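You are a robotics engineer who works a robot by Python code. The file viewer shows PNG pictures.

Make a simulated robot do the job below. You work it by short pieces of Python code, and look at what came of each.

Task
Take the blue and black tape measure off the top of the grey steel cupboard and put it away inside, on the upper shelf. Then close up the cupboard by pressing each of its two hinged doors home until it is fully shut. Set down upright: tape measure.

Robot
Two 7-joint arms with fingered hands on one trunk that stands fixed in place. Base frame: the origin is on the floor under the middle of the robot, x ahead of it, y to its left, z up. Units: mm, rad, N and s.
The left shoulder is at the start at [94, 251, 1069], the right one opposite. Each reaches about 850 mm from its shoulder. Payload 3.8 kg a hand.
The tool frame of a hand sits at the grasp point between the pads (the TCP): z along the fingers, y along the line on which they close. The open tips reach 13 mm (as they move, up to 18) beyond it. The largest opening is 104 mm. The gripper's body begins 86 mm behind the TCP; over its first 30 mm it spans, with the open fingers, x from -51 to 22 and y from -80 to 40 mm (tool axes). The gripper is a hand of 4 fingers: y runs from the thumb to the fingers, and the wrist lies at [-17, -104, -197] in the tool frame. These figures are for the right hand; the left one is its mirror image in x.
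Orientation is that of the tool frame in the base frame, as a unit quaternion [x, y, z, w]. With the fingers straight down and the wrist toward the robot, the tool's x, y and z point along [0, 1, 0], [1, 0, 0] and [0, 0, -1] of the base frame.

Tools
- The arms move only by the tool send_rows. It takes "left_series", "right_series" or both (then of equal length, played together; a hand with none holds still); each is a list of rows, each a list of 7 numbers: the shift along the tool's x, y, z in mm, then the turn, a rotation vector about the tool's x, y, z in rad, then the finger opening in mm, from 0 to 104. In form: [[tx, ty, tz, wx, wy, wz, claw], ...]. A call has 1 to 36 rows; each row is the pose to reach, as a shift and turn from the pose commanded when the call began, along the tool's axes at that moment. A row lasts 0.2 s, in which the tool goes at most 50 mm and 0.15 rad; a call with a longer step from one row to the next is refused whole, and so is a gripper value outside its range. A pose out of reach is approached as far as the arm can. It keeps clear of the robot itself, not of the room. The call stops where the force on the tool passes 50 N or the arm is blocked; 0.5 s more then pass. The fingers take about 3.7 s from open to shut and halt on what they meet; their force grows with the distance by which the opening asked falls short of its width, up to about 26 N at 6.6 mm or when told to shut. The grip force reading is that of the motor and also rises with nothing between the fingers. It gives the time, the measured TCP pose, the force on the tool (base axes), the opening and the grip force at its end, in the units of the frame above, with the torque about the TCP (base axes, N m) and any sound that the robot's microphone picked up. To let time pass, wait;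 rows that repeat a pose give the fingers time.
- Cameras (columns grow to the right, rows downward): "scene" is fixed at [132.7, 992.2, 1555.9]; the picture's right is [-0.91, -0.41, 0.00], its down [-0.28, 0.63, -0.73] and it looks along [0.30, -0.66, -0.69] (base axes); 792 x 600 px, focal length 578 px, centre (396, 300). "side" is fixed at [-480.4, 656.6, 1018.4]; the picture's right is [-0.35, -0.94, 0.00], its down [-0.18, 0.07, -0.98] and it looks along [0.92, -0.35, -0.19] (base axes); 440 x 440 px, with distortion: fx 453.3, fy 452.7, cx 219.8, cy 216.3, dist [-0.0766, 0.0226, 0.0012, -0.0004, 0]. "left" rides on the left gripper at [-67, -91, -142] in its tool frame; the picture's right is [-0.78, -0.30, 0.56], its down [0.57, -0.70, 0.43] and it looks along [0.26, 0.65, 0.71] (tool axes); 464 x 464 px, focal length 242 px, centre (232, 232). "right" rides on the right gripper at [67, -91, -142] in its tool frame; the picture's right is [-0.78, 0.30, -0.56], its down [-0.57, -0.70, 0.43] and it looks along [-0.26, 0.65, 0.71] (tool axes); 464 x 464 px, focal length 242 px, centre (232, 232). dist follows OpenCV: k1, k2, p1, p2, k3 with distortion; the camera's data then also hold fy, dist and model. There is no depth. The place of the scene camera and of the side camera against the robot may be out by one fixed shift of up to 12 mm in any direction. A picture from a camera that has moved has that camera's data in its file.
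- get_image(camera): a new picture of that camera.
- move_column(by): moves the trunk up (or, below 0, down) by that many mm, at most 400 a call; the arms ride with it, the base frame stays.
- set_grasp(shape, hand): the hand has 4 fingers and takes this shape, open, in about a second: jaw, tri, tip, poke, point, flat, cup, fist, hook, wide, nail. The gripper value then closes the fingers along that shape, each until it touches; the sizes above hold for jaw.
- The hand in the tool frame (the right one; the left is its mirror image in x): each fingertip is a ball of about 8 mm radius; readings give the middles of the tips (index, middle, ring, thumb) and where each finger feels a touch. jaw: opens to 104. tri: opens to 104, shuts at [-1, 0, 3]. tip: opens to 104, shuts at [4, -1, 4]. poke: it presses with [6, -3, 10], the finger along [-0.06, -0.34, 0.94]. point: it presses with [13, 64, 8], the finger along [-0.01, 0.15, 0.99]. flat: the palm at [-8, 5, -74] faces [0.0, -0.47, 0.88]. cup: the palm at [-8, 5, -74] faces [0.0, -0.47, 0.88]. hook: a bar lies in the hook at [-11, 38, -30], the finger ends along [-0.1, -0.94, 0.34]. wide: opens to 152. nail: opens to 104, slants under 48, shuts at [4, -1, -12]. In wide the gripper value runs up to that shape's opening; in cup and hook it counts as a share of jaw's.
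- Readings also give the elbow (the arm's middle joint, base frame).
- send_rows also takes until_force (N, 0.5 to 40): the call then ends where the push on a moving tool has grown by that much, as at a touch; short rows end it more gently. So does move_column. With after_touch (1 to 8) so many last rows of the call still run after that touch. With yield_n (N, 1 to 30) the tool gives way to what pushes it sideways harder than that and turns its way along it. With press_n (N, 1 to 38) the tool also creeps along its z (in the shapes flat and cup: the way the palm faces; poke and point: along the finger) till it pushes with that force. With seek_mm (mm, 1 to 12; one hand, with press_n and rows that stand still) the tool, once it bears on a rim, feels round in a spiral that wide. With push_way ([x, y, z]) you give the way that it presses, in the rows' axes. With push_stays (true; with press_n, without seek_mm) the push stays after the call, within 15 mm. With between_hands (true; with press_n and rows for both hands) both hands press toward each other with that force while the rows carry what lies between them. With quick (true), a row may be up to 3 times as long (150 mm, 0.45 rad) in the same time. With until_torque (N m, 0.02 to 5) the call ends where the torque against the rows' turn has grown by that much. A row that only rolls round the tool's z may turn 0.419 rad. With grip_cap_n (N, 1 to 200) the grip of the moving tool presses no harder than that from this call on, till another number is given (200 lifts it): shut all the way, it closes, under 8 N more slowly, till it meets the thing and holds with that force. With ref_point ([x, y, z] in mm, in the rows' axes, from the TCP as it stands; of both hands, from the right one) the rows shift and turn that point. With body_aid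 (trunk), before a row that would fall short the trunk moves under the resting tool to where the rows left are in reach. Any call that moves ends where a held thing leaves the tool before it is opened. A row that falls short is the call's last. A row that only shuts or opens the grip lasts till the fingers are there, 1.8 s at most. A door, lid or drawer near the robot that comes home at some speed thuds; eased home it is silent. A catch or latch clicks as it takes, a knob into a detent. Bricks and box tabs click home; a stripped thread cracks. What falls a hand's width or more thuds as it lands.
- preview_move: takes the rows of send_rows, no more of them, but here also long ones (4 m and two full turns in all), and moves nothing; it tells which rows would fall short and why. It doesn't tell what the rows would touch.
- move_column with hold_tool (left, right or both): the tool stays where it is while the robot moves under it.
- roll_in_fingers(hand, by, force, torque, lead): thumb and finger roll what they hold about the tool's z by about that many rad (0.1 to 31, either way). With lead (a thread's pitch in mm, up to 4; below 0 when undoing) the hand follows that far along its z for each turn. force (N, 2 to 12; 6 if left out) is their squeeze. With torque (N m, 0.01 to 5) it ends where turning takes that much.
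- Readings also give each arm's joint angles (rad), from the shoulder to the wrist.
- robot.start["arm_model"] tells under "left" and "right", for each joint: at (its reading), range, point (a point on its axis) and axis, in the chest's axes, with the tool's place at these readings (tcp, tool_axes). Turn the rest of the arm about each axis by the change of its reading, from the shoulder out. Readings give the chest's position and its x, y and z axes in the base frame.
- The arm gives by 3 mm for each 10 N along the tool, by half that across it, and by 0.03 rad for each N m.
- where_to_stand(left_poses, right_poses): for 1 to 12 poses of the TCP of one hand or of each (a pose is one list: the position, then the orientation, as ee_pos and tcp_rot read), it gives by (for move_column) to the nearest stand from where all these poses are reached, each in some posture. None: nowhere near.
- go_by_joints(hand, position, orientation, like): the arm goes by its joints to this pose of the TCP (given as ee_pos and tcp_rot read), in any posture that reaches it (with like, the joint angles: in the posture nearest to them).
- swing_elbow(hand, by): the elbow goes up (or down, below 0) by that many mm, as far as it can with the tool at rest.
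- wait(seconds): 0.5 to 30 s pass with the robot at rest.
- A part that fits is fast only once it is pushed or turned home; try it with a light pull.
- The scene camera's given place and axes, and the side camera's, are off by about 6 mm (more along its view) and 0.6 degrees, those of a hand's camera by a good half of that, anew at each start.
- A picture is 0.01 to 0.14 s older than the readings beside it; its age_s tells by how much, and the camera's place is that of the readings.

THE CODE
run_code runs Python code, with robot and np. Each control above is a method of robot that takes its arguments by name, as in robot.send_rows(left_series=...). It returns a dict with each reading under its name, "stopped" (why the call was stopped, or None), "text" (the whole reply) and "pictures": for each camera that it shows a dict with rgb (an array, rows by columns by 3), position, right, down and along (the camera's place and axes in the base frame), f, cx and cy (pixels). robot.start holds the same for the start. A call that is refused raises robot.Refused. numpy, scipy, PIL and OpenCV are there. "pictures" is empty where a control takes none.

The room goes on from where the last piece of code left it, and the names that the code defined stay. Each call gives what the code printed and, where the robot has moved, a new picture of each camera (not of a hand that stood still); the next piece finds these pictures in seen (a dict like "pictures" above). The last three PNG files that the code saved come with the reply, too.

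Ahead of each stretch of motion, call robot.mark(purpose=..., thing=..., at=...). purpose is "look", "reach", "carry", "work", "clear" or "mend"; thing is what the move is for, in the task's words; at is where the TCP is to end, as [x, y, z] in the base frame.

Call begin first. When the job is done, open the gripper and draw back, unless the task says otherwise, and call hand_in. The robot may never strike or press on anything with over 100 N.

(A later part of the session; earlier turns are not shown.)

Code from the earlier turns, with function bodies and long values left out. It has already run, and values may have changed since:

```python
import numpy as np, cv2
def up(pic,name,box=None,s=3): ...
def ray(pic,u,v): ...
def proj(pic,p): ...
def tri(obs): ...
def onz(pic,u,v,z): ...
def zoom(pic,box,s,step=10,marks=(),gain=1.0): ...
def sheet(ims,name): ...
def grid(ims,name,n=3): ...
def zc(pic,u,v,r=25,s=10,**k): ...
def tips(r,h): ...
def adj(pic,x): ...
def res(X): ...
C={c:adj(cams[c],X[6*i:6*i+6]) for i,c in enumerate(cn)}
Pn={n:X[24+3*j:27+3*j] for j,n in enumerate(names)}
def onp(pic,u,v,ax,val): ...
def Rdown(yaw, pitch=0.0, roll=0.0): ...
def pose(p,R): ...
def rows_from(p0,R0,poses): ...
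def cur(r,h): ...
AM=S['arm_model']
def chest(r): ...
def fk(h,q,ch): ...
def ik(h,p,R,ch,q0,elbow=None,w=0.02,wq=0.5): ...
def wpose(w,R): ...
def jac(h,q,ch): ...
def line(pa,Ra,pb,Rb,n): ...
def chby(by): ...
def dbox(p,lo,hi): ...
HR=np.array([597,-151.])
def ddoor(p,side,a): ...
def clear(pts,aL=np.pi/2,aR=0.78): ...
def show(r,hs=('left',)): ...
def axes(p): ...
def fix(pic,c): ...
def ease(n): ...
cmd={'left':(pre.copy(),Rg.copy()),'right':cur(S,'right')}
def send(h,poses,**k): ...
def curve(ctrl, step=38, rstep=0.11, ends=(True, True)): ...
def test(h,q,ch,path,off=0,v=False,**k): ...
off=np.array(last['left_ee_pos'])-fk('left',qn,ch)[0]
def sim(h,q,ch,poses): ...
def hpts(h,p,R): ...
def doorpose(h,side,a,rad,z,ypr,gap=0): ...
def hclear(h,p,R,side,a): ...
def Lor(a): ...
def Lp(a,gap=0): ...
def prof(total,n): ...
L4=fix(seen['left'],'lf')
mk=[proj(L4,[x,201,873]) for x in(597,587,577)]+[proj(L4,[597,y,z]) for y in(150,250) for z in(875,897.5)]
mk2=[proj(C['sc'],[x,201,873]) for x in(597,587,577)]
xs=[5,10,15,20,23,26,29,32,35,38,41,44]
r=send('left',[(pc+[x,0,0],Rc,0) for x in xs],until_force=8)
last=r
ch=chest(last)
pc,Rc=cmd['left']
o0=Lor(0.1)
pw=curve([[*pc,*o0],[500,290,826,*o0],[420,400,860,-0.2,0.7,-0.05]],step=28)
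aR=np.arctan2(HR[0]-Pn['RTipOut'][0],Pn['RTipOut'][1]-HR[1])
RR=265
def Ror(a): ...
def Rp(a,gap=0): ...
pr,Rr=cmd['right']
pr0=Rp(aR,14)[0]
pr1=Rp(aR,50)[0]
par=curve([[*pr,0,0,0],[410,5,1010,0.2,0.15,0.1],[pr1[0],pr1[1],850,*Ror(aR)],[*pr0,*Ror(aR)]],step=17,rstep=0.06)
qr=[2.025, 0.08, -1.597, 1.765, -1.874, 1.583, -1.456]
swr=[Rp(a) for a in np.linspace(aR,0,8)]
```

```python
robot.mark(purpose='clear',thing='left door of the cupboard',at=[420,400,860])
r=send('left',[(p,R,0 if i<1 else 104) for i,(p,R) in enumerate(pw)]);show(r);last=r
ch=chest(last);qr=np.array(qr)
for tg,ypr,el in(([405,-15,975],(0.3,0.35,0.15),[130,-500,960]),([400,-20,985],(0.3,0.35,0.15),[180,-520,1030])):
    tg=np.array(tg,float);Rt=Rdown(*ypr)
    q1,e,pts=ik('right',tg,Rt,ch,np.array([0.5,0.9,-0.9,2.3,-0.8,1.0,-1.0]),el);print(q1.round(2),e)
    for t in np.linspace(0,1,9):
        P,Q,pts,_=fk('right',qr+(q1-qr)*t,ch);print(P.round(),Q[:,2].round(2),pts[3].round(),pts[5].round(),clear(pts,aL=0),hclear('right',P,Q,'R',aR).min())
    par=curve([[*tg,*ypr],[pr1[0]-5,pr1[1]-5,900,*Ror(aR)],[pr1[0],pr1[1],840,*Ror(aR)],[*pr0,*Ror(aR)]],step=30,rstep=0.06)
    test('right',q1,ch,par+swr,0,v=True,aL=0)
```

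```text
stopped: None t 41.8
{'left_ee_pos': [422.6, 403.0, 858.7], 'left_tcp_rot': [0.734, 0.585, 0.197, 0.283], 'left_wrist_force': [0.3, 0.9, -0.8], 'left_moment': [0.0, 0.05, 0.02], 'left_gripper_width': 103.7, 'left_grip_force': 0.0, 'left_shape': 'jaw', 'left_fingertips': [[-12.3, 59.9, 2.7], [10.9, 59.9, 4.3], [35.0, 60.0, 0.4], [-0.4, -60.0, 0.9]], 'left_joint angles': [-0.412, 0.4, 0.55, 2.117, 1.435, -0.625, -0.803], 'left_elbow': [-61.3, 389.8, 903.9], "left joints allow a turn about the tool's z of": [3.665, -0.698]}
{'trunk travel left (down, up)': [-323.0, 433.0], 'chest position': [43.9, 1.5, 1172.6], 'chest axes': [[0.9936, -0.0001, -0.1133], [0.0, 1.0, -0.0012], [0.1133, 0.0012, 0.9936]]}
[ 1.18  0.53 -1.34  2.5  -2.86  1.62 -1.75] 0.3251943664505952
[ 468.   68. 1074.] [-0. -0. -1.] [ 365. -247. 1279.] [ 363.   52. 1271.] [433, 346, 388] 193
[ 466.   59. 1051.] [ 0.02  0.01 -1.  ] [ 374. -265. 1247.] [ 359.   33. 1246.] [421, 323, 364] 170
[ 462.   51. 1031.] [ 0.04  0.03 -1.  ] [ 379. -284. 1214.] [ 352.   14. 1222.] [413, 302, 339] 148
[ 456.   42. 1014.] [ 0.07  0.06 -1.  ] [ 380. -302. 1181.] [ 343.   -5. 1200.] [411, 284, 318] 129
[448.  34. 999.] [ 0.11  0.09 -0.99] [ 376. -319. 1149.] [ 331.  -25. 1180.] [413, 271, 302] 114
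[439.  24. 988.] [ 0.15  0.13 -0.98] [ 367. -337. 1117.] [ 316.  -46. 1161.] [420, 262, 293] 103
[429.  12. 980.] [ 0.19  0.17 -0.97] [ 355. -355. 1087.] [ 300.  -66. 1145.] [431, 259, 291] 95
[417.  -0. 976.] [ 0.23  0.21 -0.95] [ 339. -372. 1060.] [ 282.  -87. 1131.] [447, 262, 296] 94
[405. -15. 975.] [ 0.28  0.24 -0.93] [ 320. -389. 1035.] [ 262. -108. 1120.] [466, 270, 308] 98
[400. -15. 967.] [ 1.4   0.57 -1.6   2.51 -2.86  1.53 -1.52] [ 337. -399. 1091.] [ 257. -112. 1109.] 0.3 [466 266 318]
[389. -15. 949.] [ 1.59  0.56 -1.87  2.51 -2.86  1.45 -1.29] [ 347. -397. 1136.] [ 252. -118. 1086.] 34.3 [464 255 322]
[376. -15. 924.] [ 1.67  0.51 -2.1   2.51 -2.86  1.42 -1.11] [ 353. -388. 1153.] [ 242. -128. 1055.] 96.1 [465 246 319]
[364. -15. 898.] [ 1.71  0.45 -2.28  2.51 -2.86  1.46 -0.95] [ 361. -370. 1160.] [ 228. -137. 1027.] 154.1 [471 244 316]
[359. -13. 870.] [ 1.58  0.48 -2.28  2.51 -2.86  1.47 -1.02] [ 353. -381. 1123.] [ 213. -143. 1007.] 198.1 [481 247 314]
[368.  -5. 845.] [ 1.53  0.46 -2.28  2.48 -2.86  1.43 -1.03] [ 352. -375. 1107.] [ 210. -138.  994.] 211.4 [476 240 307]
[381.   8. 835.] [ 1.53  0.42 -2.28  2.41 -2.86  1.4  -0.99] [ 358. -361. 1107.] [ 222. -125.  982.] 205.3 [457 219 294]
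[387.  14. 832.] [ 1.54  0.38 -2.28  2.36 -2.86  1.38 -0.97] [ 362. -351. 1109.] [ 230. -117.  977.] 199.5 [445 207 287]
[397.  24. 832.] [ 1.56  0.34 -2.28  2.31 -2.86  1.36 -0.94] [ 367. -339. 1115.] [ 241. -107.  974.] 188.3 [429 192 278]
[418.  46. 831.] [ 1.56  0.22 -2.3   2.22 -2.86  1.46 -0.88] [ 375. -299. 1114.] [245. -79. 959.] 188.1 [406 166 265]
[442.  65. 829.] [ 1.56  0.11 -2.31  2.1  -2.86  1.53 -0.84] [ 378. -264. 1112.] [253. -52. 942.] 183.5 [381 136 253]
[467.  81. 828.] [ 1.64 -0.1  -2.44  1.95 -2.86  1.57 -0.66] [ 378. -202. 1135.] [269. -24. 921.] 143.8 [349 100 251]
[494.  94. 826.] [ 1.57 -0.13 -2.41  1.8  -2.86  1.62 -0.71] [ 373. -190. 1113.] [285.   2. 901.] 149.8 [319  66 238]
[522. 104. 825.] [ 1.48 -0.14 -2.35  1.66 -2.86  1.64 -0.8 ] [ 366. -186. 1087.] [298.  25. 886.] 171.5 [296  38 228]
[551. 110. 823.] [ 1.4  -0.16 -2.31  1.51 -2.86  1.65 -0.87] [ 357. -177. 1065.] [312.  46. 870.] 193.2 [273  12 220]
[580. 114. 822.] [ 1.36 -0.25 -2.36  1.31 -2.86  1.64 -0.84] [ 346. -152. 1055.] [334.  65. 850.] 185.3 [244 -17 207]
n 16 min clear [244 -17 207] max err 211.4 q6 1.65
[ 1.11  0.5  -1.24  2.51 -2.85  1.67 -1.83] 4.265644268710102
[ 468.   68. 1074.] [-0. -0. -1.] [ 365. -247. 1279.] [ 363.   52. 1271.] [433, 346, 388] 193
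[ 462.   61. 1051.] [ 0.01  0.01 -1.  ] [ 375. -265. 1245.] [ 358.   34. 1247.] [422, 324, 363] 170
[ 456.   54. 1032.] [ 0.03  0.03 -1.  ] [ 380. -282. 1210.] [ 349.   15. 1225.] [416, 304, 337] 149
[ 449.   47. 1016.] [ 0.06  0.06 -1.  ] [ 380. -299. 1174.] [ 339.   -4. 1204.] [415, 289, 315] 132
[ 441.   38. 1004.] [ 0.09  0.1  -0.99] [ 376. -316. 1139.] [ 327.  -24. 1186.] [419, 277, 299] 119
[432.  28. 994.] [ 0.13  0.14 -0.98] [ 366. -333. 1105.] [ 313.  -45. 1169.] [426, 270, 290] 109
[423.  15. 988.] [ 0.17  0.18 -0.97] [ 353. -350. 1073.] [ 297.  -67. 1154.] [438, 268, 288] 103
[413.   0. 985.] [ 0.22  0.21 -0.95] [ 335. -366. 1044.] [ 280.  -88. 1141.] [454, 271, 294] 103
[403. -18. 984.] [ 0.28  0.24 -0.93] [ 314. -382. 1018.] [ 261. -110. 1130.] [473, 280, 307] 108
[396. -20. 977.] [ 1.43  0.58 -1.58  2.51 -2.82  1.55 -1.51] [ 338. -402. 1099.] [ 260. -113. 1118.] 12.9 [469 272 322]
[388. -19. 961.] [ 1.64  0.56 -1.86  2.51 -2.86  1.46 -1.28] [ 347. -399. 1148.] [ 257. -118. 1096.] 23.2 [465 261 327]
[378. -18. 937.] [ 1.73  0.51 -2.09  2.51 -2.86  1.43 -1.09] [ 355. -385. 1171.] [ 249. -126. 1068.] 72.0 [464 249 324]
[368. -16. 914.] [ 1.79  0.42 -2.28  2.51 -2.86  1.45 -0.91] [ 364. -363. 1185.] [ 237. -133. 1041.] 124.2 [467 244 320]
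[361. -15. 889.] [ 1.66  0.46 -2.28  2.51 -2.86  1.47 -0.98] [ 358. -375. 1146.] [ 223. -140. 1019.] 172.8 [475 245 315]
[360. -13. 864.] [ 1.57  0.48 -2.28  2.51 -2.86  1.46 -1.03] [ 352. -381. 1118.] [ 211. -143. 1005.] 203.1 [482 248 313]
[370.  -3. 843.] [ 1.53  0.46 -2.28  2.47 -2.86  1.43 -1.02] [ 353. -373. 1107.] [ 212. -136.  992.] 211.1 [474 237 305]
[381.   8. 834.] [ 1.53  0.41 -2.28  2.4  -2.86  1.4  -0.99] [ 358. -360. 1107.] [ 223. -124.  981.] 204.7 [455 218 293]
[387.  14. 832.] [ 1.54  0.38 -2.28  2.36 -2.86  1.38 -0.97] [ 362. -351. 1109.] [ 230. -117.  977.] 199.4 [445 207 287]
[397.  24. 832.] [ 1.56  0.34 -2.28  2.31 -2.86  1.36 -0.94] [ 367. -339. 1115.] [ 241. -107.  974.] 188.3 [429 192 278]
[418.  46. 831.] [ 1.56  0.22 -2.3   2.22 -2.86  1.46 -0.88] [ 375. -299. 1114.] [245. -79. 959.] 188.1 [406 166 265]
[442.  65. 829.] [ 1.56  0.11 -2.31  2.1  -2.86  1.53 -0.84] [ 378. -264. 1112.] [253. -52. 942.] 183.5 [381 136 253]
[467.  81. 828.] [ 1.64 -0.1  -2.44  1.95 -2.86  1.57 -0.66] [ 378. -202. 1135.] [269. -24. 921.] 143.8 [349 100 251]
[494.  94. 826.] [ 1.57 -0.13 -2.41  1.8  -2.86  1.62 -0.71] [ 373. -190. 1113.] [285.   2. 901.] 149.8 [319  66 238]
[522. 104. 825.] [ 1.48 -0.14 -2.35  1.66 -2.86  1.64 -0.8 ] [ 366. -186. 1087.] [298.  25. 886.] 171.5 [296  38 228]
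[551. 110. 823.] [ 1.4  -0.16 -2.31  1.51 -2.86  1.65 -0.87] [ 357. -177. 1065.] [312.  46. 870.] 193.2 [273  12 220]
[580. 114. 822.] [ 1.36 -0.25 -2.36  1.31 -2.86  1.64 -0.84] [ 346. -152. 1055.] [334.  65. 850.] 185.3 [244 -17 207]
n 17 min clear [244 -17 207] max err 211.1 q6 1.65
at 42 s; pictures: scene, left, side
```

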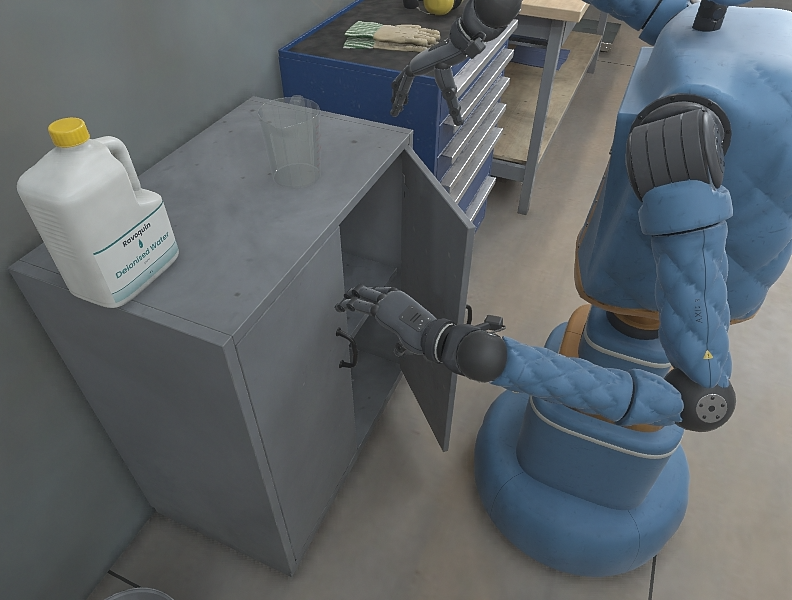

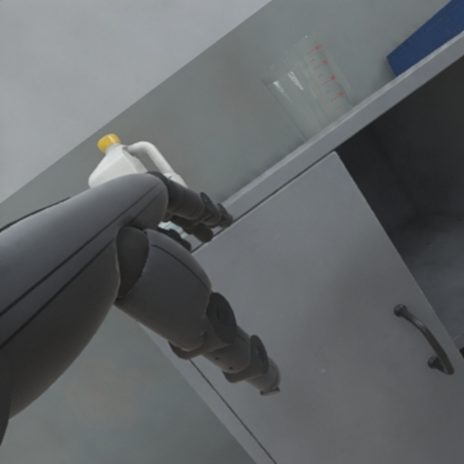

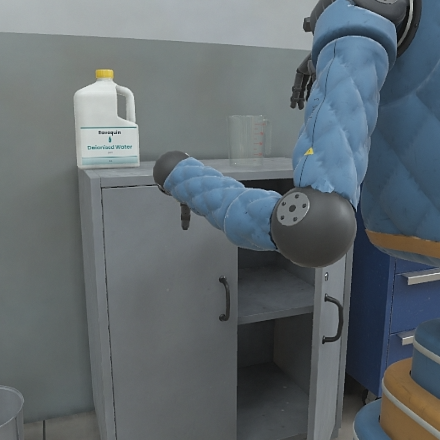

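```python
lo,hi=np.array(AM['right']['range']).T
for tg,ypr,el in(([400,-15,935],(0.3,0.35,0.15),[130,-450,920]),([420,-20,960],(0.3,0.3,0.15),[150,-450,930]),([385,-20,890],(0.3,0.35,0.15),[100,-450,920])):
    tg=np.array(tg,float);Rt=Rdown(*ypr)
    q1,e,pts=ik('right',tg,Rt,ch,np.array([0.5,0.7,-0.9,2.3,-0.5,-1.3,1.0]),el);print(q1.round(2),e)
    for t in np.linspace(0,1,9):
        P,Q,pts,_=fk('right',qr+(q1-qr)*t,ch);print(P.round(),Q[:,2].round(2),pts[3].round(),pts[5].round(),clear(pts,aL=0),hclear('right',P,Q,'R',aR).min())
print('same posture:')
for yw in(-0.6,-0.3,0,0.4,0.8):
  for pt in(0,0.3):
    for rl in(-0.25,0,0.2):
        q=qr;m=[]
        for a in(aR,aR/2,0):
            p,R=doorpose('right','R',a,265,815,(yw,pt,rl),20)
            q,e,pts=ik('right',p,R,ch,np.array([1.8,.1,-1.8,1.9,-2.2,1.3,-1.1]));m.append((round(float(np.minimum(q-lo,hi-q).min()),2),round(e),pts[3].round().tolist()))
        print(yw,pt,rl,m)
```

```text
[ 0.6   0.39 -0.99  2.47  0.01 -1.59  0.92] 0.08868404282049742
[ 468.   68. 1074.] [-0. -0. -1.] [ 365. -247. 1279.] [ 363.   52. 1271.] [433, 346, 388] 193
[ 360.  154. 1046.] [-0.46  0.47 -0.75] [ 379. -260. 1226.] [ 357.   38. 1237.] [413, 314, 347] 149
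[ 275.  205. 1102.] [-0.66  0.74 -0.13] [ 383. -272. 1171.] [ 349.   22. 1208.] [401, 287, 306] 188
[ 260.  213. 1190.] [-0.4   0.77  0.5 ] [ 377. -285. 1116.] [ 338.    4. 1181.] [396, 263, 275] 258
[ 314.  187. 1248.] [0.2  0.65 0.74] [ 362. -298. 1064.] [ 326.  -16. 1156.] [396, 244, 258] 244
[ 396.  142. 1237.] [0.74 0.48 0.47] [ 338. -311. 1015.] [ 312.  -37. 1134.] [402, 233, 258] 191
[ 455.   91. 1159.] [ 0.93  0.35 -0.09] [ 305. -324.  972.] [ 296.  -60. 1113.] [413, 230, 272] 172
[ 458.   39. 1044.] [ 0.72  0.28 -0.63] [ 265. -337.  936.] [ 278.  -84. 1095.] [430, 234, 295] 155
[400. -15. 935.] [ 0.28  0.24 -0.93] [ 221. -350.  908.] [ 257. -107. 1079.] [451, 243, 321] 62
[ 0.74  0.38 -0.93  2.44  0.19 -1.67  0.94] 0.0929449421600848
[ 468.   68. 1074.] [-0. -0. -1.] [ 365. -247. 1279.] [ 363.   52. 1271.] [433, 346, 388] 193
[ 358.  157. 1056.] [-0.47  0.48 -0.74] [ 378. -259. 1232.] [ 357.   39. 1245.] [420, 322, 352] 158
[ 275.  208. 1122.] [-0.66  0.74 -0.1 ] [ 383. -272. 1182.] [ 349.   23. 1222.] [412, 301, 315] 206
[ 266.  214. 1219.] [-0.37  0.76  0.53] [ 380. -284. 1133.] [ 341.    5. 1202.] [408, 281, 286] 280
[ 328.  185. 1280.] [0.23 0.62 0.75] [ 369. -296. 1085.] [ 333.  -16. 1182.] [409, 263, 266] 269
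[ 415.  138. 1267.] [0.77 0.46 0.45] [ 350. -309. 1040.] [ 324.  -38. 1164.] [413, 251, 260] 219
[ 475.   86. 1185.] [ 0.93  0.34 -0.13] [ 325. -322.  999.] [ 313.  -62. 1146.] [422, 246, 266] 199
[ 478.   35. 1069.] [ 0.69  0.28 -0.67] [ 293. -335.  962.] [ 300.  -86. 1128.] [434, 248, 282] 181
[420. -20. 960.] [ 0.24  0.23 -0.94] [ 256. -347.  932.] [ 284. -110. 1112.] [450, 255, 302] 81
[ 0.45  0.44 -1.02  2.45 -0.12 -1.45  0.91] 0.07366473438458677
[ 468.   68. 1074.] [-0. -0. -1.] [ 365. -247. 1279.] [ 363.   52. 1271.] [433, 346, 388] 193
[ 366.  149. 1038.] [-0.46  0.46 -0.76] [ 380. -262. 1220.] [ 361.   36. 1231.] [407, 308, 341] 141
[ 285.  199. 1082.] [-0.65  0.74 -0.15] [ 383. -277. 1158.] [ 355.   19. 1194.] [389, 273, 296] 168
[ 269.  210. 1158.] [-0.39  0.8   0.46] [ 373. -292. 1098.] [ 345.   -0. 1159.] [379, 243, 266] 227
[ 319.  187. 1208.] [0.19 0.69 0.7 ] [ 351. -307. 1041.] [ 332.  -21. 1128.] [378, 220, 254] 212
[ 395.  143. 1193.] [0.73 0.51 0.45] [ 319. -321.  989.] [ 314.  -43. 1099.] [385, 206, 260] 154
[ 449.   89. 1114.] [ 0.93  0.37 -0.09] [ 277. -336.  946.] [ 294.  -66. 1073.] [399, 202, 280] 136
[ 448.   35. 1000.] [ 0.72  0.28 -0.63] [ 228. -351.  913.] [ 269.  -89. 1052.] [421, 208, 306] 110
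[385. -20. 890.] [ 0.28  0.24 -0.93] [ 174. -366.  891.] [ 242. -112. 1034.] [448, 225, 328] 42
same posture:
-0.6 0 -0.25 [(0.2, 0, [371.0, -170.0, 1132.0]), (0.04, 0, [346.0, -111.0, 1113.0]), (0.0, 37, [327.0, -98.0, 1071.0])]
-0.6 0 0 [(0.24, 0, [377.0, -205.0, 1126.0]), (0.18, 0, [365.0, -154.0, 1121.0]), (0.0, 0, [335.0, -99.0, 1093.0])]
-0.6 0 0.2 [(0.23, 0, [377.0, -235.0, 1105.0]), (0.28, 0, [372.0, -184.0, 1113.0]), (0.14, 0, [358.0, -141.0, 1107.0])]
-0.6 0.3 -0.25 [(0.0, 0, [352.0, -121.0, 1116.0]), (0.0, 9, [324.0, -99.0, 1061.0]), (0.0, 49, [314.0, -98.0, 1041.0])]
-0.6 0.3 0 [(0.0, 0, [362.0, -153.0, 1107.0]), (0.03, 0, [345.0, -111.0, 1108.0]), (0.0, 11, [314.0, -98.0, 1041.0])]
-0.6 0.3 0.2 [(0.0, 0, [366.0, -175.0, 1097.0]), (0.13, 0, [356.0, -138.0, 1102.0]), (0.02, 0, [340.0, -106.0, 1096.0])]
-0.3 0 -0.25 [(0.26, 0, [375.0, -181.0, 1146.0]), (0.11, 0, [358.0, -132.0, 1130.0]), (0.0, 12, [325.0, -98.0, 1066.0])]
-0.3 0 0 [(0.36, 0, [381.0, -227.0, 1136.0]), (0.26, 0, [373.0, -178.0, 1133.0]), (0.12, 0, [357.0, -134.0, 1115.0])]
-0.3 0 0.2 [(0.35, 0, [378.0, -267.0, 1114.0]), (0.38, 0, [378.0, -216.0, 1121.0]), (0.25, 0, [370.0, -176.0, 1116.0])]
-0.3 0.3 -0.25 [(0.07, 0, [360.0, -137.0, 1128.0]), (0.0, 0, [343.0, -102.0, 1118.0]), (0.0, 13, [316.0, -98.0, 1044.0])]
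-0.3 0.3 0 [(0.09, 0, [371.0, -178.0, 1116.0]), (0.14, 0, [361.0, -142.0, 1123.0]), (0.05, 0, [347.0, -115.0, 1110.0])]
-0.3 0.3 0.2 [(0.11, 0, [373.0, -215.0, 1097.0]), (0.24, 0, [370.0, -178.0, 1111.0]), (0.17, 0, [362.0, -153.0, 1109.0])]
0 0 -0.25 [(0.31, 0, [379.0, -195.0, 1160.0]), (0.18, 0, [368.0, -154.0, 1146.0]), (0.04, 0, [347.0, -111.0, 1116.0])]
0 0 0 [(0.43, 0, [383.0, -252.0, 1146.0]), (0.34, 0, [379.0, -204.0, 1144.0]), (0.22, 0, [369.0, -165.0, 1125.0])]
0 0 0.2 [(0.22, 0, [376.0, -302.0, 1123.0]), (0.37, 0, [381.0, -247.0, 1128.0]), (0.34, 0, [377.0, -205.0, 1121.0])]
0 0.3 -0.25 [(0.17, 0, [369.0, -157.0, 1141.0]), (0.09, 0, [358.0, -129.0, 1139.0]), (0.02, 0, [345.0, -107.0, 1118.0])]
0 0.3 0 [(0.18, 0, [378.0, -212.0, 1126.0]), (0.25, 0, [373.0, -179.0, 1133.0]), (0.19, 0, [367.0, -158.0, 1124.0])]
0 0.3 0.2 [(0.0, 0, [382.0, -233.0, 1140.0]), (0.04, 0, [378.0, -224.0, 1115.0]), (0.12, 0, [374.0, -200.0, 1113.0])]
0.4 0 -0.25 [(0.37, 0, [383.0, -223.0, 1178.0]), (0.27, 0, [377.0, -184.0, 1167.0]), (0.18, 0, [368.0, -155.0, 1141.0])]
0.4 0 0 [(0.27, 0, [381.0, -290.0, 1159.0]), (0.44, 0, [383.0, -237.0, 1157.0]), (0.33, 0, [378.0, -200.0, 1138.0])]
0.4 0 0.2 [(0.15, 0, [368.0, -344.0, 1135.0]), (0.37, 0, [381.0, -278.0, 1139.0]), (0.43, 0, [381.0, -232.0, 1130.0])]
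0.4 0.3 -0.25 [(0.11, 0, [379.0, -199.0, 1155.0]), (0.19, 0, [374.0, -175.0, 1156.0]), (0.19, 0, [370.0, -160.0, 1143.0])]
0.4 0.3 0 [(0.0, 3, [367.0, -164.0, 1227.0]), (0.0, 0, [382.0, -234.0, 1145.0]), (0.09, 0, [379.0, -214.0, 1132.0])]
0.4 0.3 0.2 [(0.0, 43, [357.0, -150.0, 1251.0]), (0.0, 23, [378.0, -201.0, 1210.0]), (0.0, 4, [377.0, -256.0, 1106.0])]
0.8 0 -0.25 [(0.22, 0, [383.0, -256.0, 1194.0]), (0.36, 0, [381.0, -215.0, 1188.0]), (0.27, 0, [377.0, -186.0, 1163.0])]
0.8 0 0 [(0.21, 0, [377.0, -319.0, 1176.0]), (0.4, 0, [384.0, -259.0, 1178.0]), (0.4, 0, [381.0, -223.0, 1141.0])]
0.8 0 0.2 [(0.26, 0, [367.0, -355.0, 1163.0]), (0.37, 0, [383.0, -279.0, 1176.0]), (0.39, 0, [375.0, -251.0, 1094.0])]
0.8 0.3 -0.25 [(0.0, 27, [352.0, -135.0, 1249.0]), (0.0, 11, [351.0, -130.0, 1244.0]), (0.0, 1, [379.0, -195.0, 1171.0])]
0.8 0.3 0 [(0.0, 10, [123.0, -341.0, 867.0]), (0.0, 5, [256.0, -327.0, 925.0]), (0.0, 0, [380.0, -261.0, 1123.0])]
0.8 0.3 0.2 [(0.0, 0, [260.0, -433.0, 993.0]), (0.0, 0, [343.0, -357.0, 1054.0]), (0.07, 0, [377.0, -279.0, 1112.0])]
at 42 s; pictures: none, as the robot has not moved
```

```python
HP=np.array([[12,59,3,8],[-11,60,4,8],[-35,60,0,8],[12,65,-18,10],[-11,65,-18,10],[-36,65,-20,10],[0,-60,1,9],[10,28,-75,14],[-38,28,-75,14],[5,-60,-70,17],[-15,-40,-115,38],[-17,-65,-155,42],[67,-91,-142,30],[-17,-104,-197,50]],float)
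RR=280
def Ror(a):
    t=1-a/aR;return (0.45-0.4*t,0.0,0.0+0.15*t)
def Rp(a,gap=0):
    u=np.array([-np.sin(a),np.cos(a),0]);n=np.array([-np.cos(a),-np.sin(a),0])
    R=Rdown(*Ror(a));d=np.max(-(hpts('right',np.zeros(3),R)[:6]@n)+HP[:6,3])
    return np.array([*HR,815])+u*RR+n*(d+gap),R
pr0=Rp(aR,12)[0];pr1=Rp(aR,40)[0]
par=curve([[*pr,0,0,0],[pr1[0]+15,pr1[1]+5,950,0.3,0,0],[pr1[0],pr1[1],822,*Ror(aR)],[*pr0,*Ror(aR)]],step=36,rstep=0.1)
swr=[Rp(a) for a in np.linspace(aR,0,8)]+[Rp(0,-12)]
offr=pr-fk('right',qr,ch)[0]
test('right',qr,ch,par+swr,offr,v=True,aL=0)
print([int(hclear('right',p,R,'R',aR).min()) for p,R in par])
print([hclear('right',*Rp(a),'R',a).tolist() for a in np.linspace(aR,0,4)])
print(robot.preview_move(right_series=rows_from(*cmd['right'],[(p,R,104) for p,R in par+swr]))['text'])
```

```text
[ 465.   63. 1063.] [ 2.02  0.1  -1.6   1.82 -1.89  1.58 -1.44] [ 366. -255. 1277.] [ 356.   44. 1264.] 0.0 [434 340 386]
[ 449.   53. 1049.] [ 2.    0.14 -1.61  1.92 -1.91  1.57 -1.4 ] [ 367. -268. 1272.] [ 341.   29. 1250.] 0.0 [435 329 383]
[ 427.   37. 1029.] [ 1.98  0.19 -1.64  2.05 -1.95  1.55 -1.36] [ 369. -284. 1264.] [ 320.    9. 1230.] 0.0 [439 314 379]
[ 405.   22. 1007.] [ 1.95  0.24 -1.67  2.18 -2.    1.54 -1.32] [ 369. -298. 1255.] [ 299.  -11. 1208.] 0.0 [444 302 372]
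[384.   8. 985.] [ 1.92  0.27 -1.71  2.29 -2.07  1.53 -1.28] [ 370. -310. 1244.] [ 280.  -30. 1186.] 0.0 [450 291 365]
[364.  -6. 962.] [ 1.89  0.3  -1.77  2.38 -2.15  1.52 -1.24] [ 371. -319. 1230.] [ 262.  -49. 1163.] 0.0 [456 282 357]
[346. -18. 936.] [ 1.84  0.32 -1.84  2.46 -2.26  1.52 -1.22] [ 372. -326. 1214.] [ 246.  -66. 1137.] 0.0 [462 273 347]
[331. -28. 908.] [ 1.79  0.33 -1.93  2.5  -2.39  1.51 -1.2 ] [ 373. -330. 1194.] [ 234.  -80. 1109.] 0.0 [464 263 335]
[324. -31. 875.] [ 1.72  0.33 -2.03  2.5  -2.53  1.48 -1.2 ] [ 374. -331. 1171.] [ 229.  -87. 1076.] 0.0 [458 245 319]
[324. -29. 841.] [ 1.68  0.31 -2.13  2.44 -2.65  1.42 -1.19] [ 375. -325. 1155.] [ 231.  -88. 1042.] 0.0 [445 223 303]
[331. -21. 821.] [ 1.66  0.27 -2.18  2.38 -2.7   1.36 -1.18] [ 377. -315. 1149.] [ 239.  -82. 1021.] 0.0 [428 202 292]
[338. -14. 815.] [ 1.68  0.24 -2.19  2.33 -2.69  1.33 -1.17] [ 379. -306. 1153.] [ 246.  -75. 1016.] 0.0 [417 191 287]
[346.  -5. 815.] [ 1.7   0.21 -2.2   2.29 -2.66  1.29 -1.16] [ 381. -296. 1161.] [ 255.  -67. 1016.] 0.0 [406 181 285]
[364.  22. 815.] [ 1.71  0.15 -2.16  2.19 -2.59  1.27 -1.13] [ 383. -274. 1163.] [ 270.  -39. 1016.] 0.0 [378 157 279]
[384.  46. 815.] [ 1.69  0.1  -2.12  2.08 -2.54  1.24 -1.13] [ 384. -257. 1160.] [ 289.  -13. 1015.] 0.0 [349 135 270]
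[408.  69. 815.] [ 1.68  0.05 -2.09  1.96 -2.49  1.22 -1.15] [ 383. -243. 1155.] [ 310.   11. 1014.] 0.0 [320 116 256]
[434.  89. 815.] [ 1.66  0.02 -2.06  1.84 -2.44  1.18 -1.17] [ 383. -230. 1151.] [ 334.   32. 1014.] 0.0 [291 101 235]
[461. 105. 815.] [ 1.64 -0.02 -2.03  1.7  -2.4   1.15 -1.19] [ 381. -217. 1146.] [ 360.   50. 1013.] 0.0 [262  91 212]
[491. 119. 815.] [ 1.62 -0.06 -2.01  1.57 -2.36  1.11 -1.22] [ 379. -205. 1140.] [ 387.   65. 1012.] 0.0 [234  87 187]
[520. 129. 815.] [ 1.6  -0.09 -2.    1.43 -2.33  1.08 -1.26] [ 377. -194. 1134.] [ 413.   77. 1011.] 0.0 [210  87 164]
[532. 129. 815.] [ 1.6  -0.1  -1.99  1.38 -2.31  1.05 -1.29] [ 376. -192. 1133.] [ 425.   77. 1011.] 0.0 [201  88 154]
n 21 min clear [201  87 154] max err 0.0 q6 1.58
[180, 166, 147, 123, 100, 78, 58, 46, 39, 33, 22, 12]
[[8, 14, 22, 0, 7, 16, 123, 35, 50, 114, 93, 130, 135, 177], [8, 11, 16, 0, 5, 10, 126, 36, 45, 118, 94, 132, 146, 179], [8, 9, 10, 0, 2, 4, 126, 37, 39, 119, 92, 129, 156, 177], [11, 8, 7, 2, 1, 0, 128, 38, 34, 120, 89, 126, 163, 173]]
right hand would fall short: row 8, 9, 10, 11, 12, 13 (row 8: the arm would meet the robot's body; short by 12.0 mm and 0.017 rad; another posture of the arm reaches the last pose; with body_aid the robot looks for a place from which the rows are in reach)
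right fingertips at the last pose, as now bent (base frame): [[590.0, 144.0, 816.0], [592.0, 121.0, 812.0], [593.0, 97.0, 812.0], [472.0, 126.0, 816.0]]
at 42 s; pictures: scene, side
```

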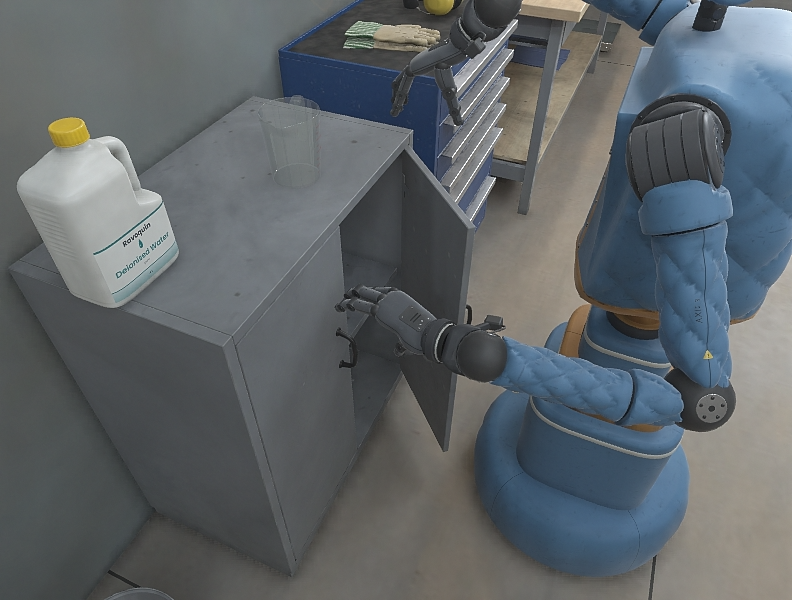

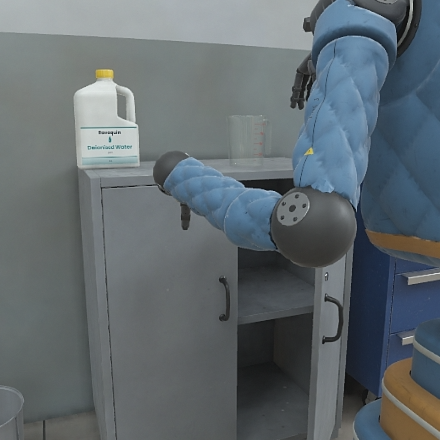

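```python
def Ror(a):
    t=1-a/aR;return (0.5-0.4*t,-0.1*(1-t),0.0+0.15*t)
for RR in(250,235):
    pr0=Rp(aR,12)[0];pr1=Rp(aR,30)[0]
    par=curve([[*pr,0,0,0],[pr1[0]+8,pr1[1]+2,950,0.35,-0.05,0],[pr1[0],pr1[1],822,*Ror(aR)],[*pr0,*Ror(aR)]],step=36,rstep=0.1)
    swr=[Rp(a) for a in np.linspace(aR,0,8)]+[Rp(0,-12)]
    test('right',qr,ch,par+swr,offr,v=RR==235,aL=0)
    print([int(hclear('right',p,R,'R',aR).min()) for p,R in par])
    print([hclear('right',*Rp(a),'R',a).tolist() for a in np.linspace(aR,0,3)])
    print(robot.preview_move(right_series=rows_from(*cmd['right'],[(p,R,104) for p,R in par+swr]))['text'])
```

```text
n 21 min clear [220  86 153] max err 0.0 q6 1.57
[180, 167, 147, 122, 99, 76, 55, 41, 32, 26, 20, 12]
[[10, 15, 22, 0, 6, 13, 126, 29, 42, 111, 86, 123, 131, 170], [9, 10, 12, 0, 2, 4, 127, 33, 37, 117, 89, 126, 150, 174], [13, 10, 7, 5, 2, 0, 129, 40, 33, 121, 89, 125, 167, 172]]
every row is in reach
right fingertips at the last pose, as now bent (base frame): [[588.0, 116.0, 816.0], [591.0, 94.0, 812.0], [593.0, 70.0, 812.0], [470.0, 93.0, 816.0]]
[ 467.   62. 1063.] [ 2.02  0.11 -1.6   1.82 -1.88  1.57 -1.45] [ 366. -257. 1276.] [ 358.   42. 1264.] 0.0 [433 341 385]
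[ 454.   48. 1049.] [ 2.    0.16 -1.61  1.91 -1.91  1.55 -1.43] [ 367. -274. 1271.] [ 348.   24. 1251.] 0.0 [434 330 380]
[ 437.   28. 1029.] [ 1.97  0.23 -1.64  2.04 -1.94  1.53 -1.42] [ 368. -297. 1261.] [ 334.   -1. 1232.] 0.0 [437 316 373]
[ 421.    9. 1008.] [ 1.94  0.3  -1.67  2.15 -1.99  1.5  -1.42] [ 367. -319. 1250.] [ 321.  -26. 1212.] 0.0 [440 304 366]
[405.  -9. 986.] [ 1.91  0.36 -1.71  2.25 -2.05  1.47 -1.42] [ 364. -339. 1238.] [ 308.  -49. 1191.] 0.0 [445 293 358]
[389. -27. 963.] [ 1.87  0.42 -1.75  2.34 -2.12  1.43 -1.43] [ 361. -357. 1224.] [ 297.  -71. 1169.] 0.0 [449 283 350]
[375. -42. 938.] [ 1.83  0.48 -1.81  2.4  -2.21  1.4  -1.45] [ 357. -374. 1209.] [ 288.  -90. 1144.] 0.0 [452 272 340]
[364. -54. 910.] [ 1.78  0.52 -1.88  2.44 -2.31  1.36 -1.47] [ 353. -387. 1190.] [ 281. -106. 1117.] 0.0 [452 259 329]
[359. -59. 878.] [ 1.72  0.53 -1.95  2.42 -2.42  1.31 -1.5 ] [ 352. -390. 1170.] [ 281. -112. 1086.] 0.0 [442 239 312]
[359. -57. 845.] [ 1.65  0.52 -2.01  2.37 -2.51  1.26 -1.52] [ 353. -388. 1149.] [ 285. -113. 1055.] 0.0 [426 214 294]
[363. -53. 823.] [ 1.61  0.5  -2.04  2.31 -2.55  1.21 -1.55] [ 354. -382. 1137.] [ 291. -109. 1033.] 0.0 [412 195 280]
[368. -47. 815.] [ 1.6   0.48 -2.04  2.27 -2.55  1.19 -1.56] [ 356. -376. 1132.] [ 297. -103. 1025.] 0.0 [401 183 272]
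[377. -38. 815.] [ 1.6   0.45 -2.03  2.23 -2.53  1.18 -1.57] [ 359. -369. 1133.] [ 306.  -95. 1025.] 0.0 [390 174 265]
[391. -15. 815.] [ 1.58  0.39 -1.99  2.16 -2.52  1.2  -1.52] [ 366. -349. 1127.] [ 316.  -72. 1024.] 0.0 [368 157 256]
[407.   8. 815.] [ 1.56  0.33 -1.96  2.08 -2.5   1.21 -1.49] [ 370. -330. 1121.] [ 328.  -51. 1022.] 0.0 [345 140 244]
[426.  28. 815.] [ 1.54  0.28 -1.93  1.99 -2.49  1.21 -1.46] [ 373. -313. 1116.] [ 343.  -31. 1020.] 0.0 [323 124 230]
[448.  46. 815.] [ 1.52  0.23 -1.9   1.89 -2.48  1.2  -1.44] [ 375. -297. 1111.] [ 359.  -13. 1018.] 0.0 [300 110 214]
[471.  61. 815.] [ 1.51  0.18 -1.88  1.79 -2.47  1.18 -1.43] [ 376. -283. 1107.] [ 378.    2. 1016.] 0.0 [277  99 197]
[494.  74. 815.] [ 1.5   0.14 -1.86  1.69 -2.47  1.17 -1.42] [ 376. -269. 1103.] [ 396.   15. 1014.] 0.0 [256  91 180]
[518.  84. 815.] [ 1.48  0.11 -1.84  1.59 -2.47  1.15 -1.41] [ 376. -257. 1100.] [ 414.   27. 1011.] 0.0 [236  86 163]
[530.  84. 815.] [ 1.48  0.1  -1.84  1.54 -2.45  1.12 -1.44] [ 376. -255. 1100.] [ 426.   27. 1011.] 0.0 [229  86 153]
n 21 min clear [229  86 153] max err 0.0 q6 1.57
[180, 167, 147, 122, 99, 76, 55, 41, 32, 26, 20, 12]
[[10, 15, 22, 0, 6, 13, 126, 29, 42, 111, 86, 123, 131, 170], [9, 10, 12, 0, 2, 4, 127, 33, 37, 117, 89, 126, 150, 174], [13, 10, 7, 5, 2, 0, 129, 40, 33, 121, 89, 125, 167, 172]]
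every row is in reach
right fingertips at the last pose, as now bent (base frame): [[588.0, 101.0, 816.0], [591.0, 79.0, 812.0], [593.0, 55.0, 812.0], [470.0, 78.0, 816.0]]
at 42 s; pictures: scene, side
```

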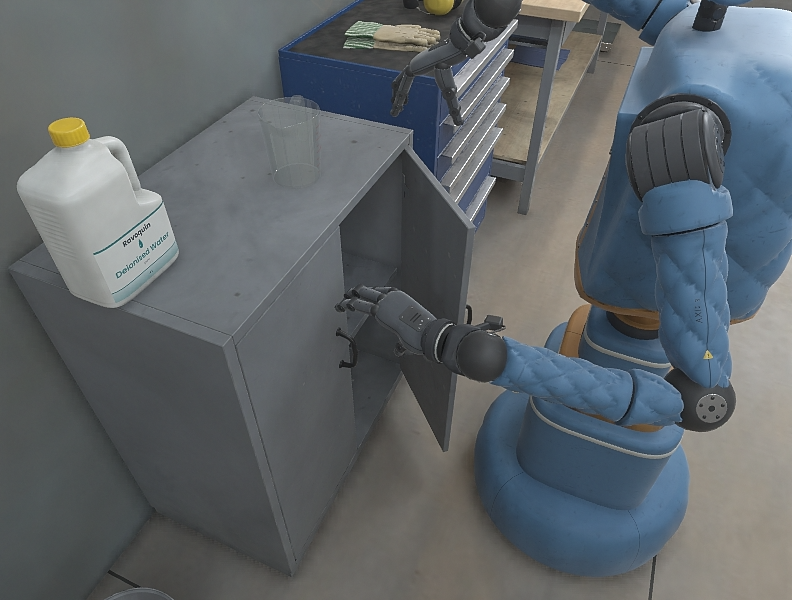

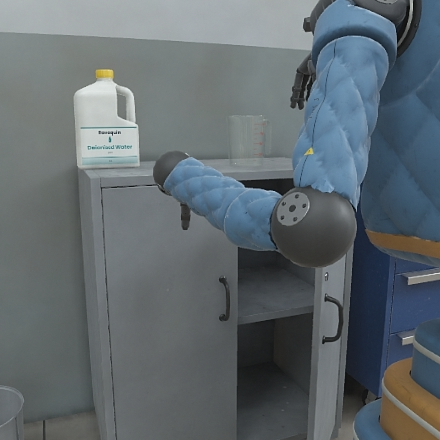

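```python
robot.mark(purpose='reach',thing='right door of the cupboard',at=pr0.tolist())
r=send('right',[(p,R,104) for p,R in par]);show(r,('right',));last=r
```

```text
stopped: None t 45.2
{'right_ee_pos': [368.1, -48.3, 817.7], 'right_tcp_rot': [0.511, 0.858, -0.042, -0.024], 'right_wrist_force': [1.2, -1.2, -1.0], 'right_moment': [0.01, 0.02, 0.02], 'right_gripper_width': 103.7, 'right_grip_force': 0.0, 'right_shape': 'jaw', 'right_fingertips': [[12.3, 59.2, 2.4], [-10.8, 60.3, 3.9], [-34.6, 60.3, -0.3], [-0.8, -59.5, 1.8]], 'right_joint angles': [1.599, 0.48, -2.047, 2.276, -2.564, 1.196, -1.546], 'right_elbow': [357.4, -375.6, 1132.6], "right joints allow a turn about the tool's z of": [5.236, -0.873]}
{'trunk travel left (down, up)': [-323.0, 433.0], 'chest position': [45.7, 0.8, 1172.8], 'chest axes': [[0.9936, -0.0001, -0.1133], [0.0, 1.0, -0.0007], [0.1133, 0.0007, 0.9936]]}
at 45 s; pictures: scene, right, side
```

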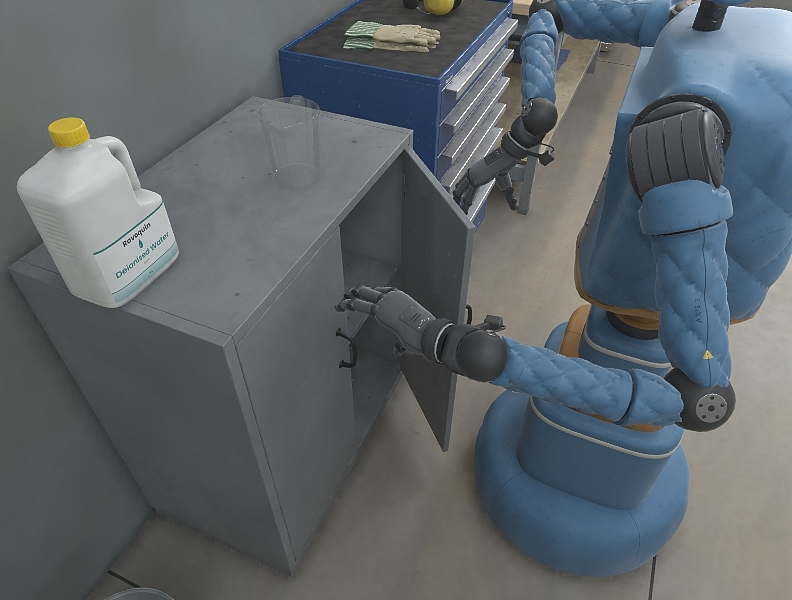

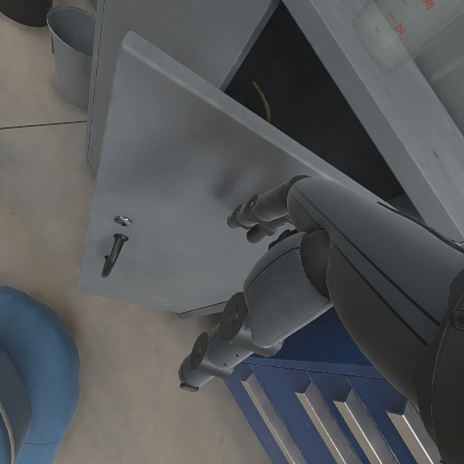

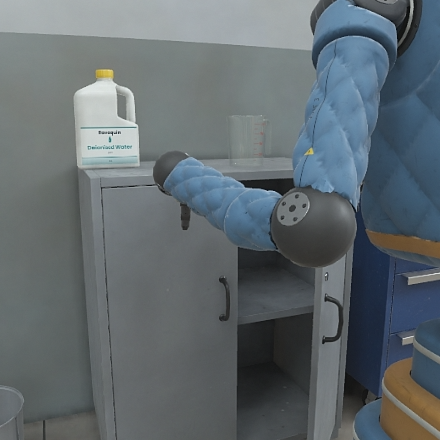

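```python
s=prof(12+RR*(aR-0.06),18)-12
ps=[(*Rp(aR-max(0,x)/RR,max(0,-x)),104) for x in s]
robot.mark(purpose='work',thing='right door of the cupboard',at=Rp(0)[0].tolist())
r=send('right',ps);show(r,('right',));last=r
if not r['stopped'] and np.linalg.norm(r['right_wrist_force'])<8:
    pc,Rc=cmd['right']
    r=send('right',[(pc+[x,0,0],Rc,104) for x in(5,10,13,16,19,22,25,28,31,34)],until_force=8);show(r,('right',));last=r
```

```text
stopped: None t 49.1
{'right_ee_pos': [503.8, 77.3, 817.7], 'right_tcp_rot': [0.659, 0.749, 0.042, -0.055], 'right_wrist_force': [-0.3, -0.2, -1.1], 'right_moment': [-0.02, 0.03, 0.01], 'right_gripper_width': 103.7, 'right_grip_force': 0.1, 'right_shape': 'jaw', 'right_fingertips': [[12.3, 59.2, 2.4], [-10.8, 60.3, 3.9], [-34.6, 60.3, -0.3], [-0.8, -59.5, 1.8]], 'right_joint angles': [1.491, 0.127, -1.848, 1.646, -2.473, 1.164, -1.408], 'right_elbow': [377.3, -263.1, 1099.6], "right joints allow a turn about the tool's z of": [1.571, -0.873]}
{'trunk travel left (down, up)': [-323.0, 433.0], 'chest position': [46.3, 1.8, 1172.0], 'chest axes': [[0.9935, -0.0001, -0.1136], [0.0, 1.0, -0.0012], [0.1136, 0.0011, 0.9935]], 'heard': 'click'}
stopped: stopped in row 7 (right hand): the force on the tool changed by as much as was asked; the commanded pose now lies on the row's line, as far along as the tool got t 51.1
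{'right_ee_pos': [520.8, 78.7, 817.1], 'right_tcp_rot': [0.658, 0.75, 0.045, -0.053], 'right_wrist_force': [-4.9, -0.9, -0.2], 'right_moment': [0.04, -0.09, -0.1], 'right_gripper_width': 103.2, 'right_grip_force': 0.0, 'right_shape': 'jaw', 'right_fingertips': [[12.3, 59.2, 2.4], [-10.7, 59.5, 4.1], [-35.2, 59.2, -0.1], [-0.8, -59.5, 1.8]], 'right_touch': [None, [-12.6, 73.3, -40.8], None, None], 'right_joint angles': [1.492, 0.119, -1.845, 1.58, -2.456, 1.119, -1.45], 'right_elbow': [379.0, -260.9, 1103.5], "right joints allow a turn about the tool's z of": [1.396, -0.873]}
{'trunk travel left (down, up)': [-323.0, 433.0], 'chest position': [43.4, 1.8, 1173.0], 'chest axes': [[0.9936, -0.0001, -0.1131], [0.0, 1.0, -0.0011], [0.1131, 0.0011, 0.9936]], 'stopped in row 7 (right hand)': "the force on the tool changed by as much as was asked; the commanded pose now lies on the row's line, as far along as the tool got"}
at 51 s; pictures: scene, right, side
```

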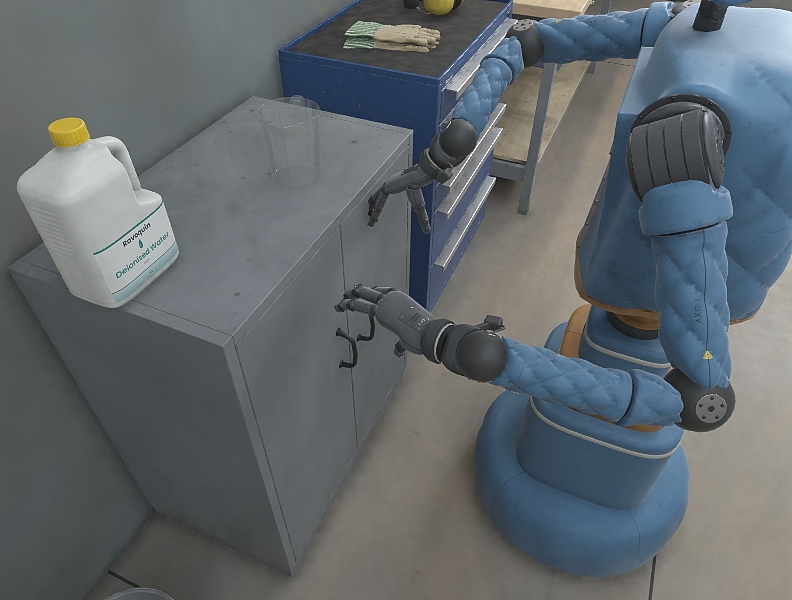

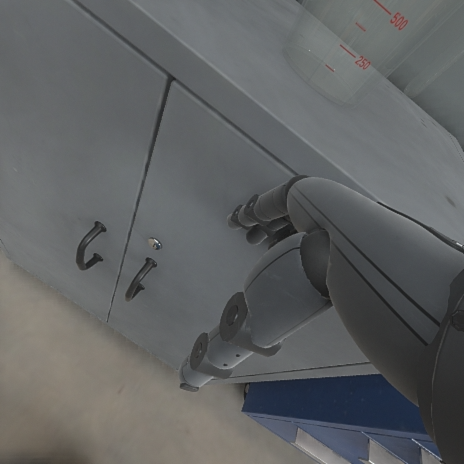

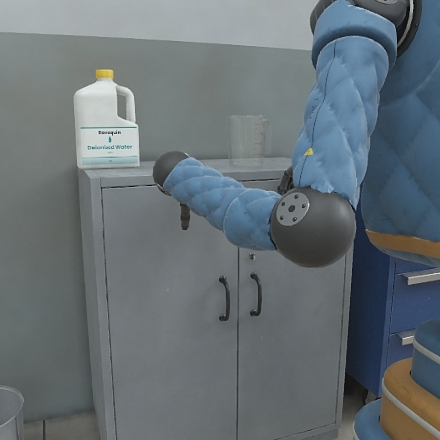

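```python
pc,Rc=cmd['right'];o0=Ror(0.06)
pw=curve([[*pc,*o0],[460,70,825,*o0],[415,30,880,0.15,0,0.1]],step=30)
ps=[(p,R,104) for p,R in pw]
t=robot.preview_move(right_series=rows_from(*cmd['right'],ps))['text'];print(t)
assert t.startswith('every')
robot.mark(purpose='clear',thing='right door of the cupboard',at=[415,30,880])
r=send('right',ps);show(r,('right',));last=r
a=robot.get_image(camera='scene')['pictures']['scene'];b=robot.get_image(camera='right')['pictures']['right']
sheet([zoom(a,(220,120,430,360),3.5,step=20,gain=1.6),zoom(b,(0,0,464,464),1.8,step=50,gain=1.4)],'a.png')
```

```text
every row is in reach
right fingertips at the last pose, as now bent (base frame): [[474.0, 50.0, 879.0], [478.0, 28.0, 875.0], [481.0, 4.0, 877.0], [358.0, 21.0, 880.0]]
stopped: None t 52.9
{'right_ee_pos': [418.4, 30.3, 881.2], 'right_tcp_rot': [0.651, 0.758, 0.032, -0.037], 'right_wrist_force': [0.1, 0.0, 0.0], 'right_moment': [-0.03, -0.01, 0.0], 'right_gripper_width': 104.2, 'right_grip_force': 0.1, 'right_shape': 'jaw', 'right_fingertips': [[12.3, 59.2, 2.4], [-11.5, 59.7, 4.3], [-35.2, 59.7, -0.7], [-0.8, -59.5, 1.8]], 'right_joint angles': [1.604, 0.269, -1.822, 2.115, -2.44, 1.433, -1.271], 'right_elbow': [379.9, -307.2, 1139.3], "right joints allow a turn about the tool's z of": [4.887, -1.222]}
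{'trunk travel left (down, up)': [-323.0, 433.0], 'chest position': [43.7, 1.6, 1173.0], 'chest axes': [[0.9936, -0.0001, -0.1133], [0.0, 1.0, -0.0009], [0.1133, 0.0009, 0.9936]]}
at 53 s; pictures: scene, right, side, a.png
```

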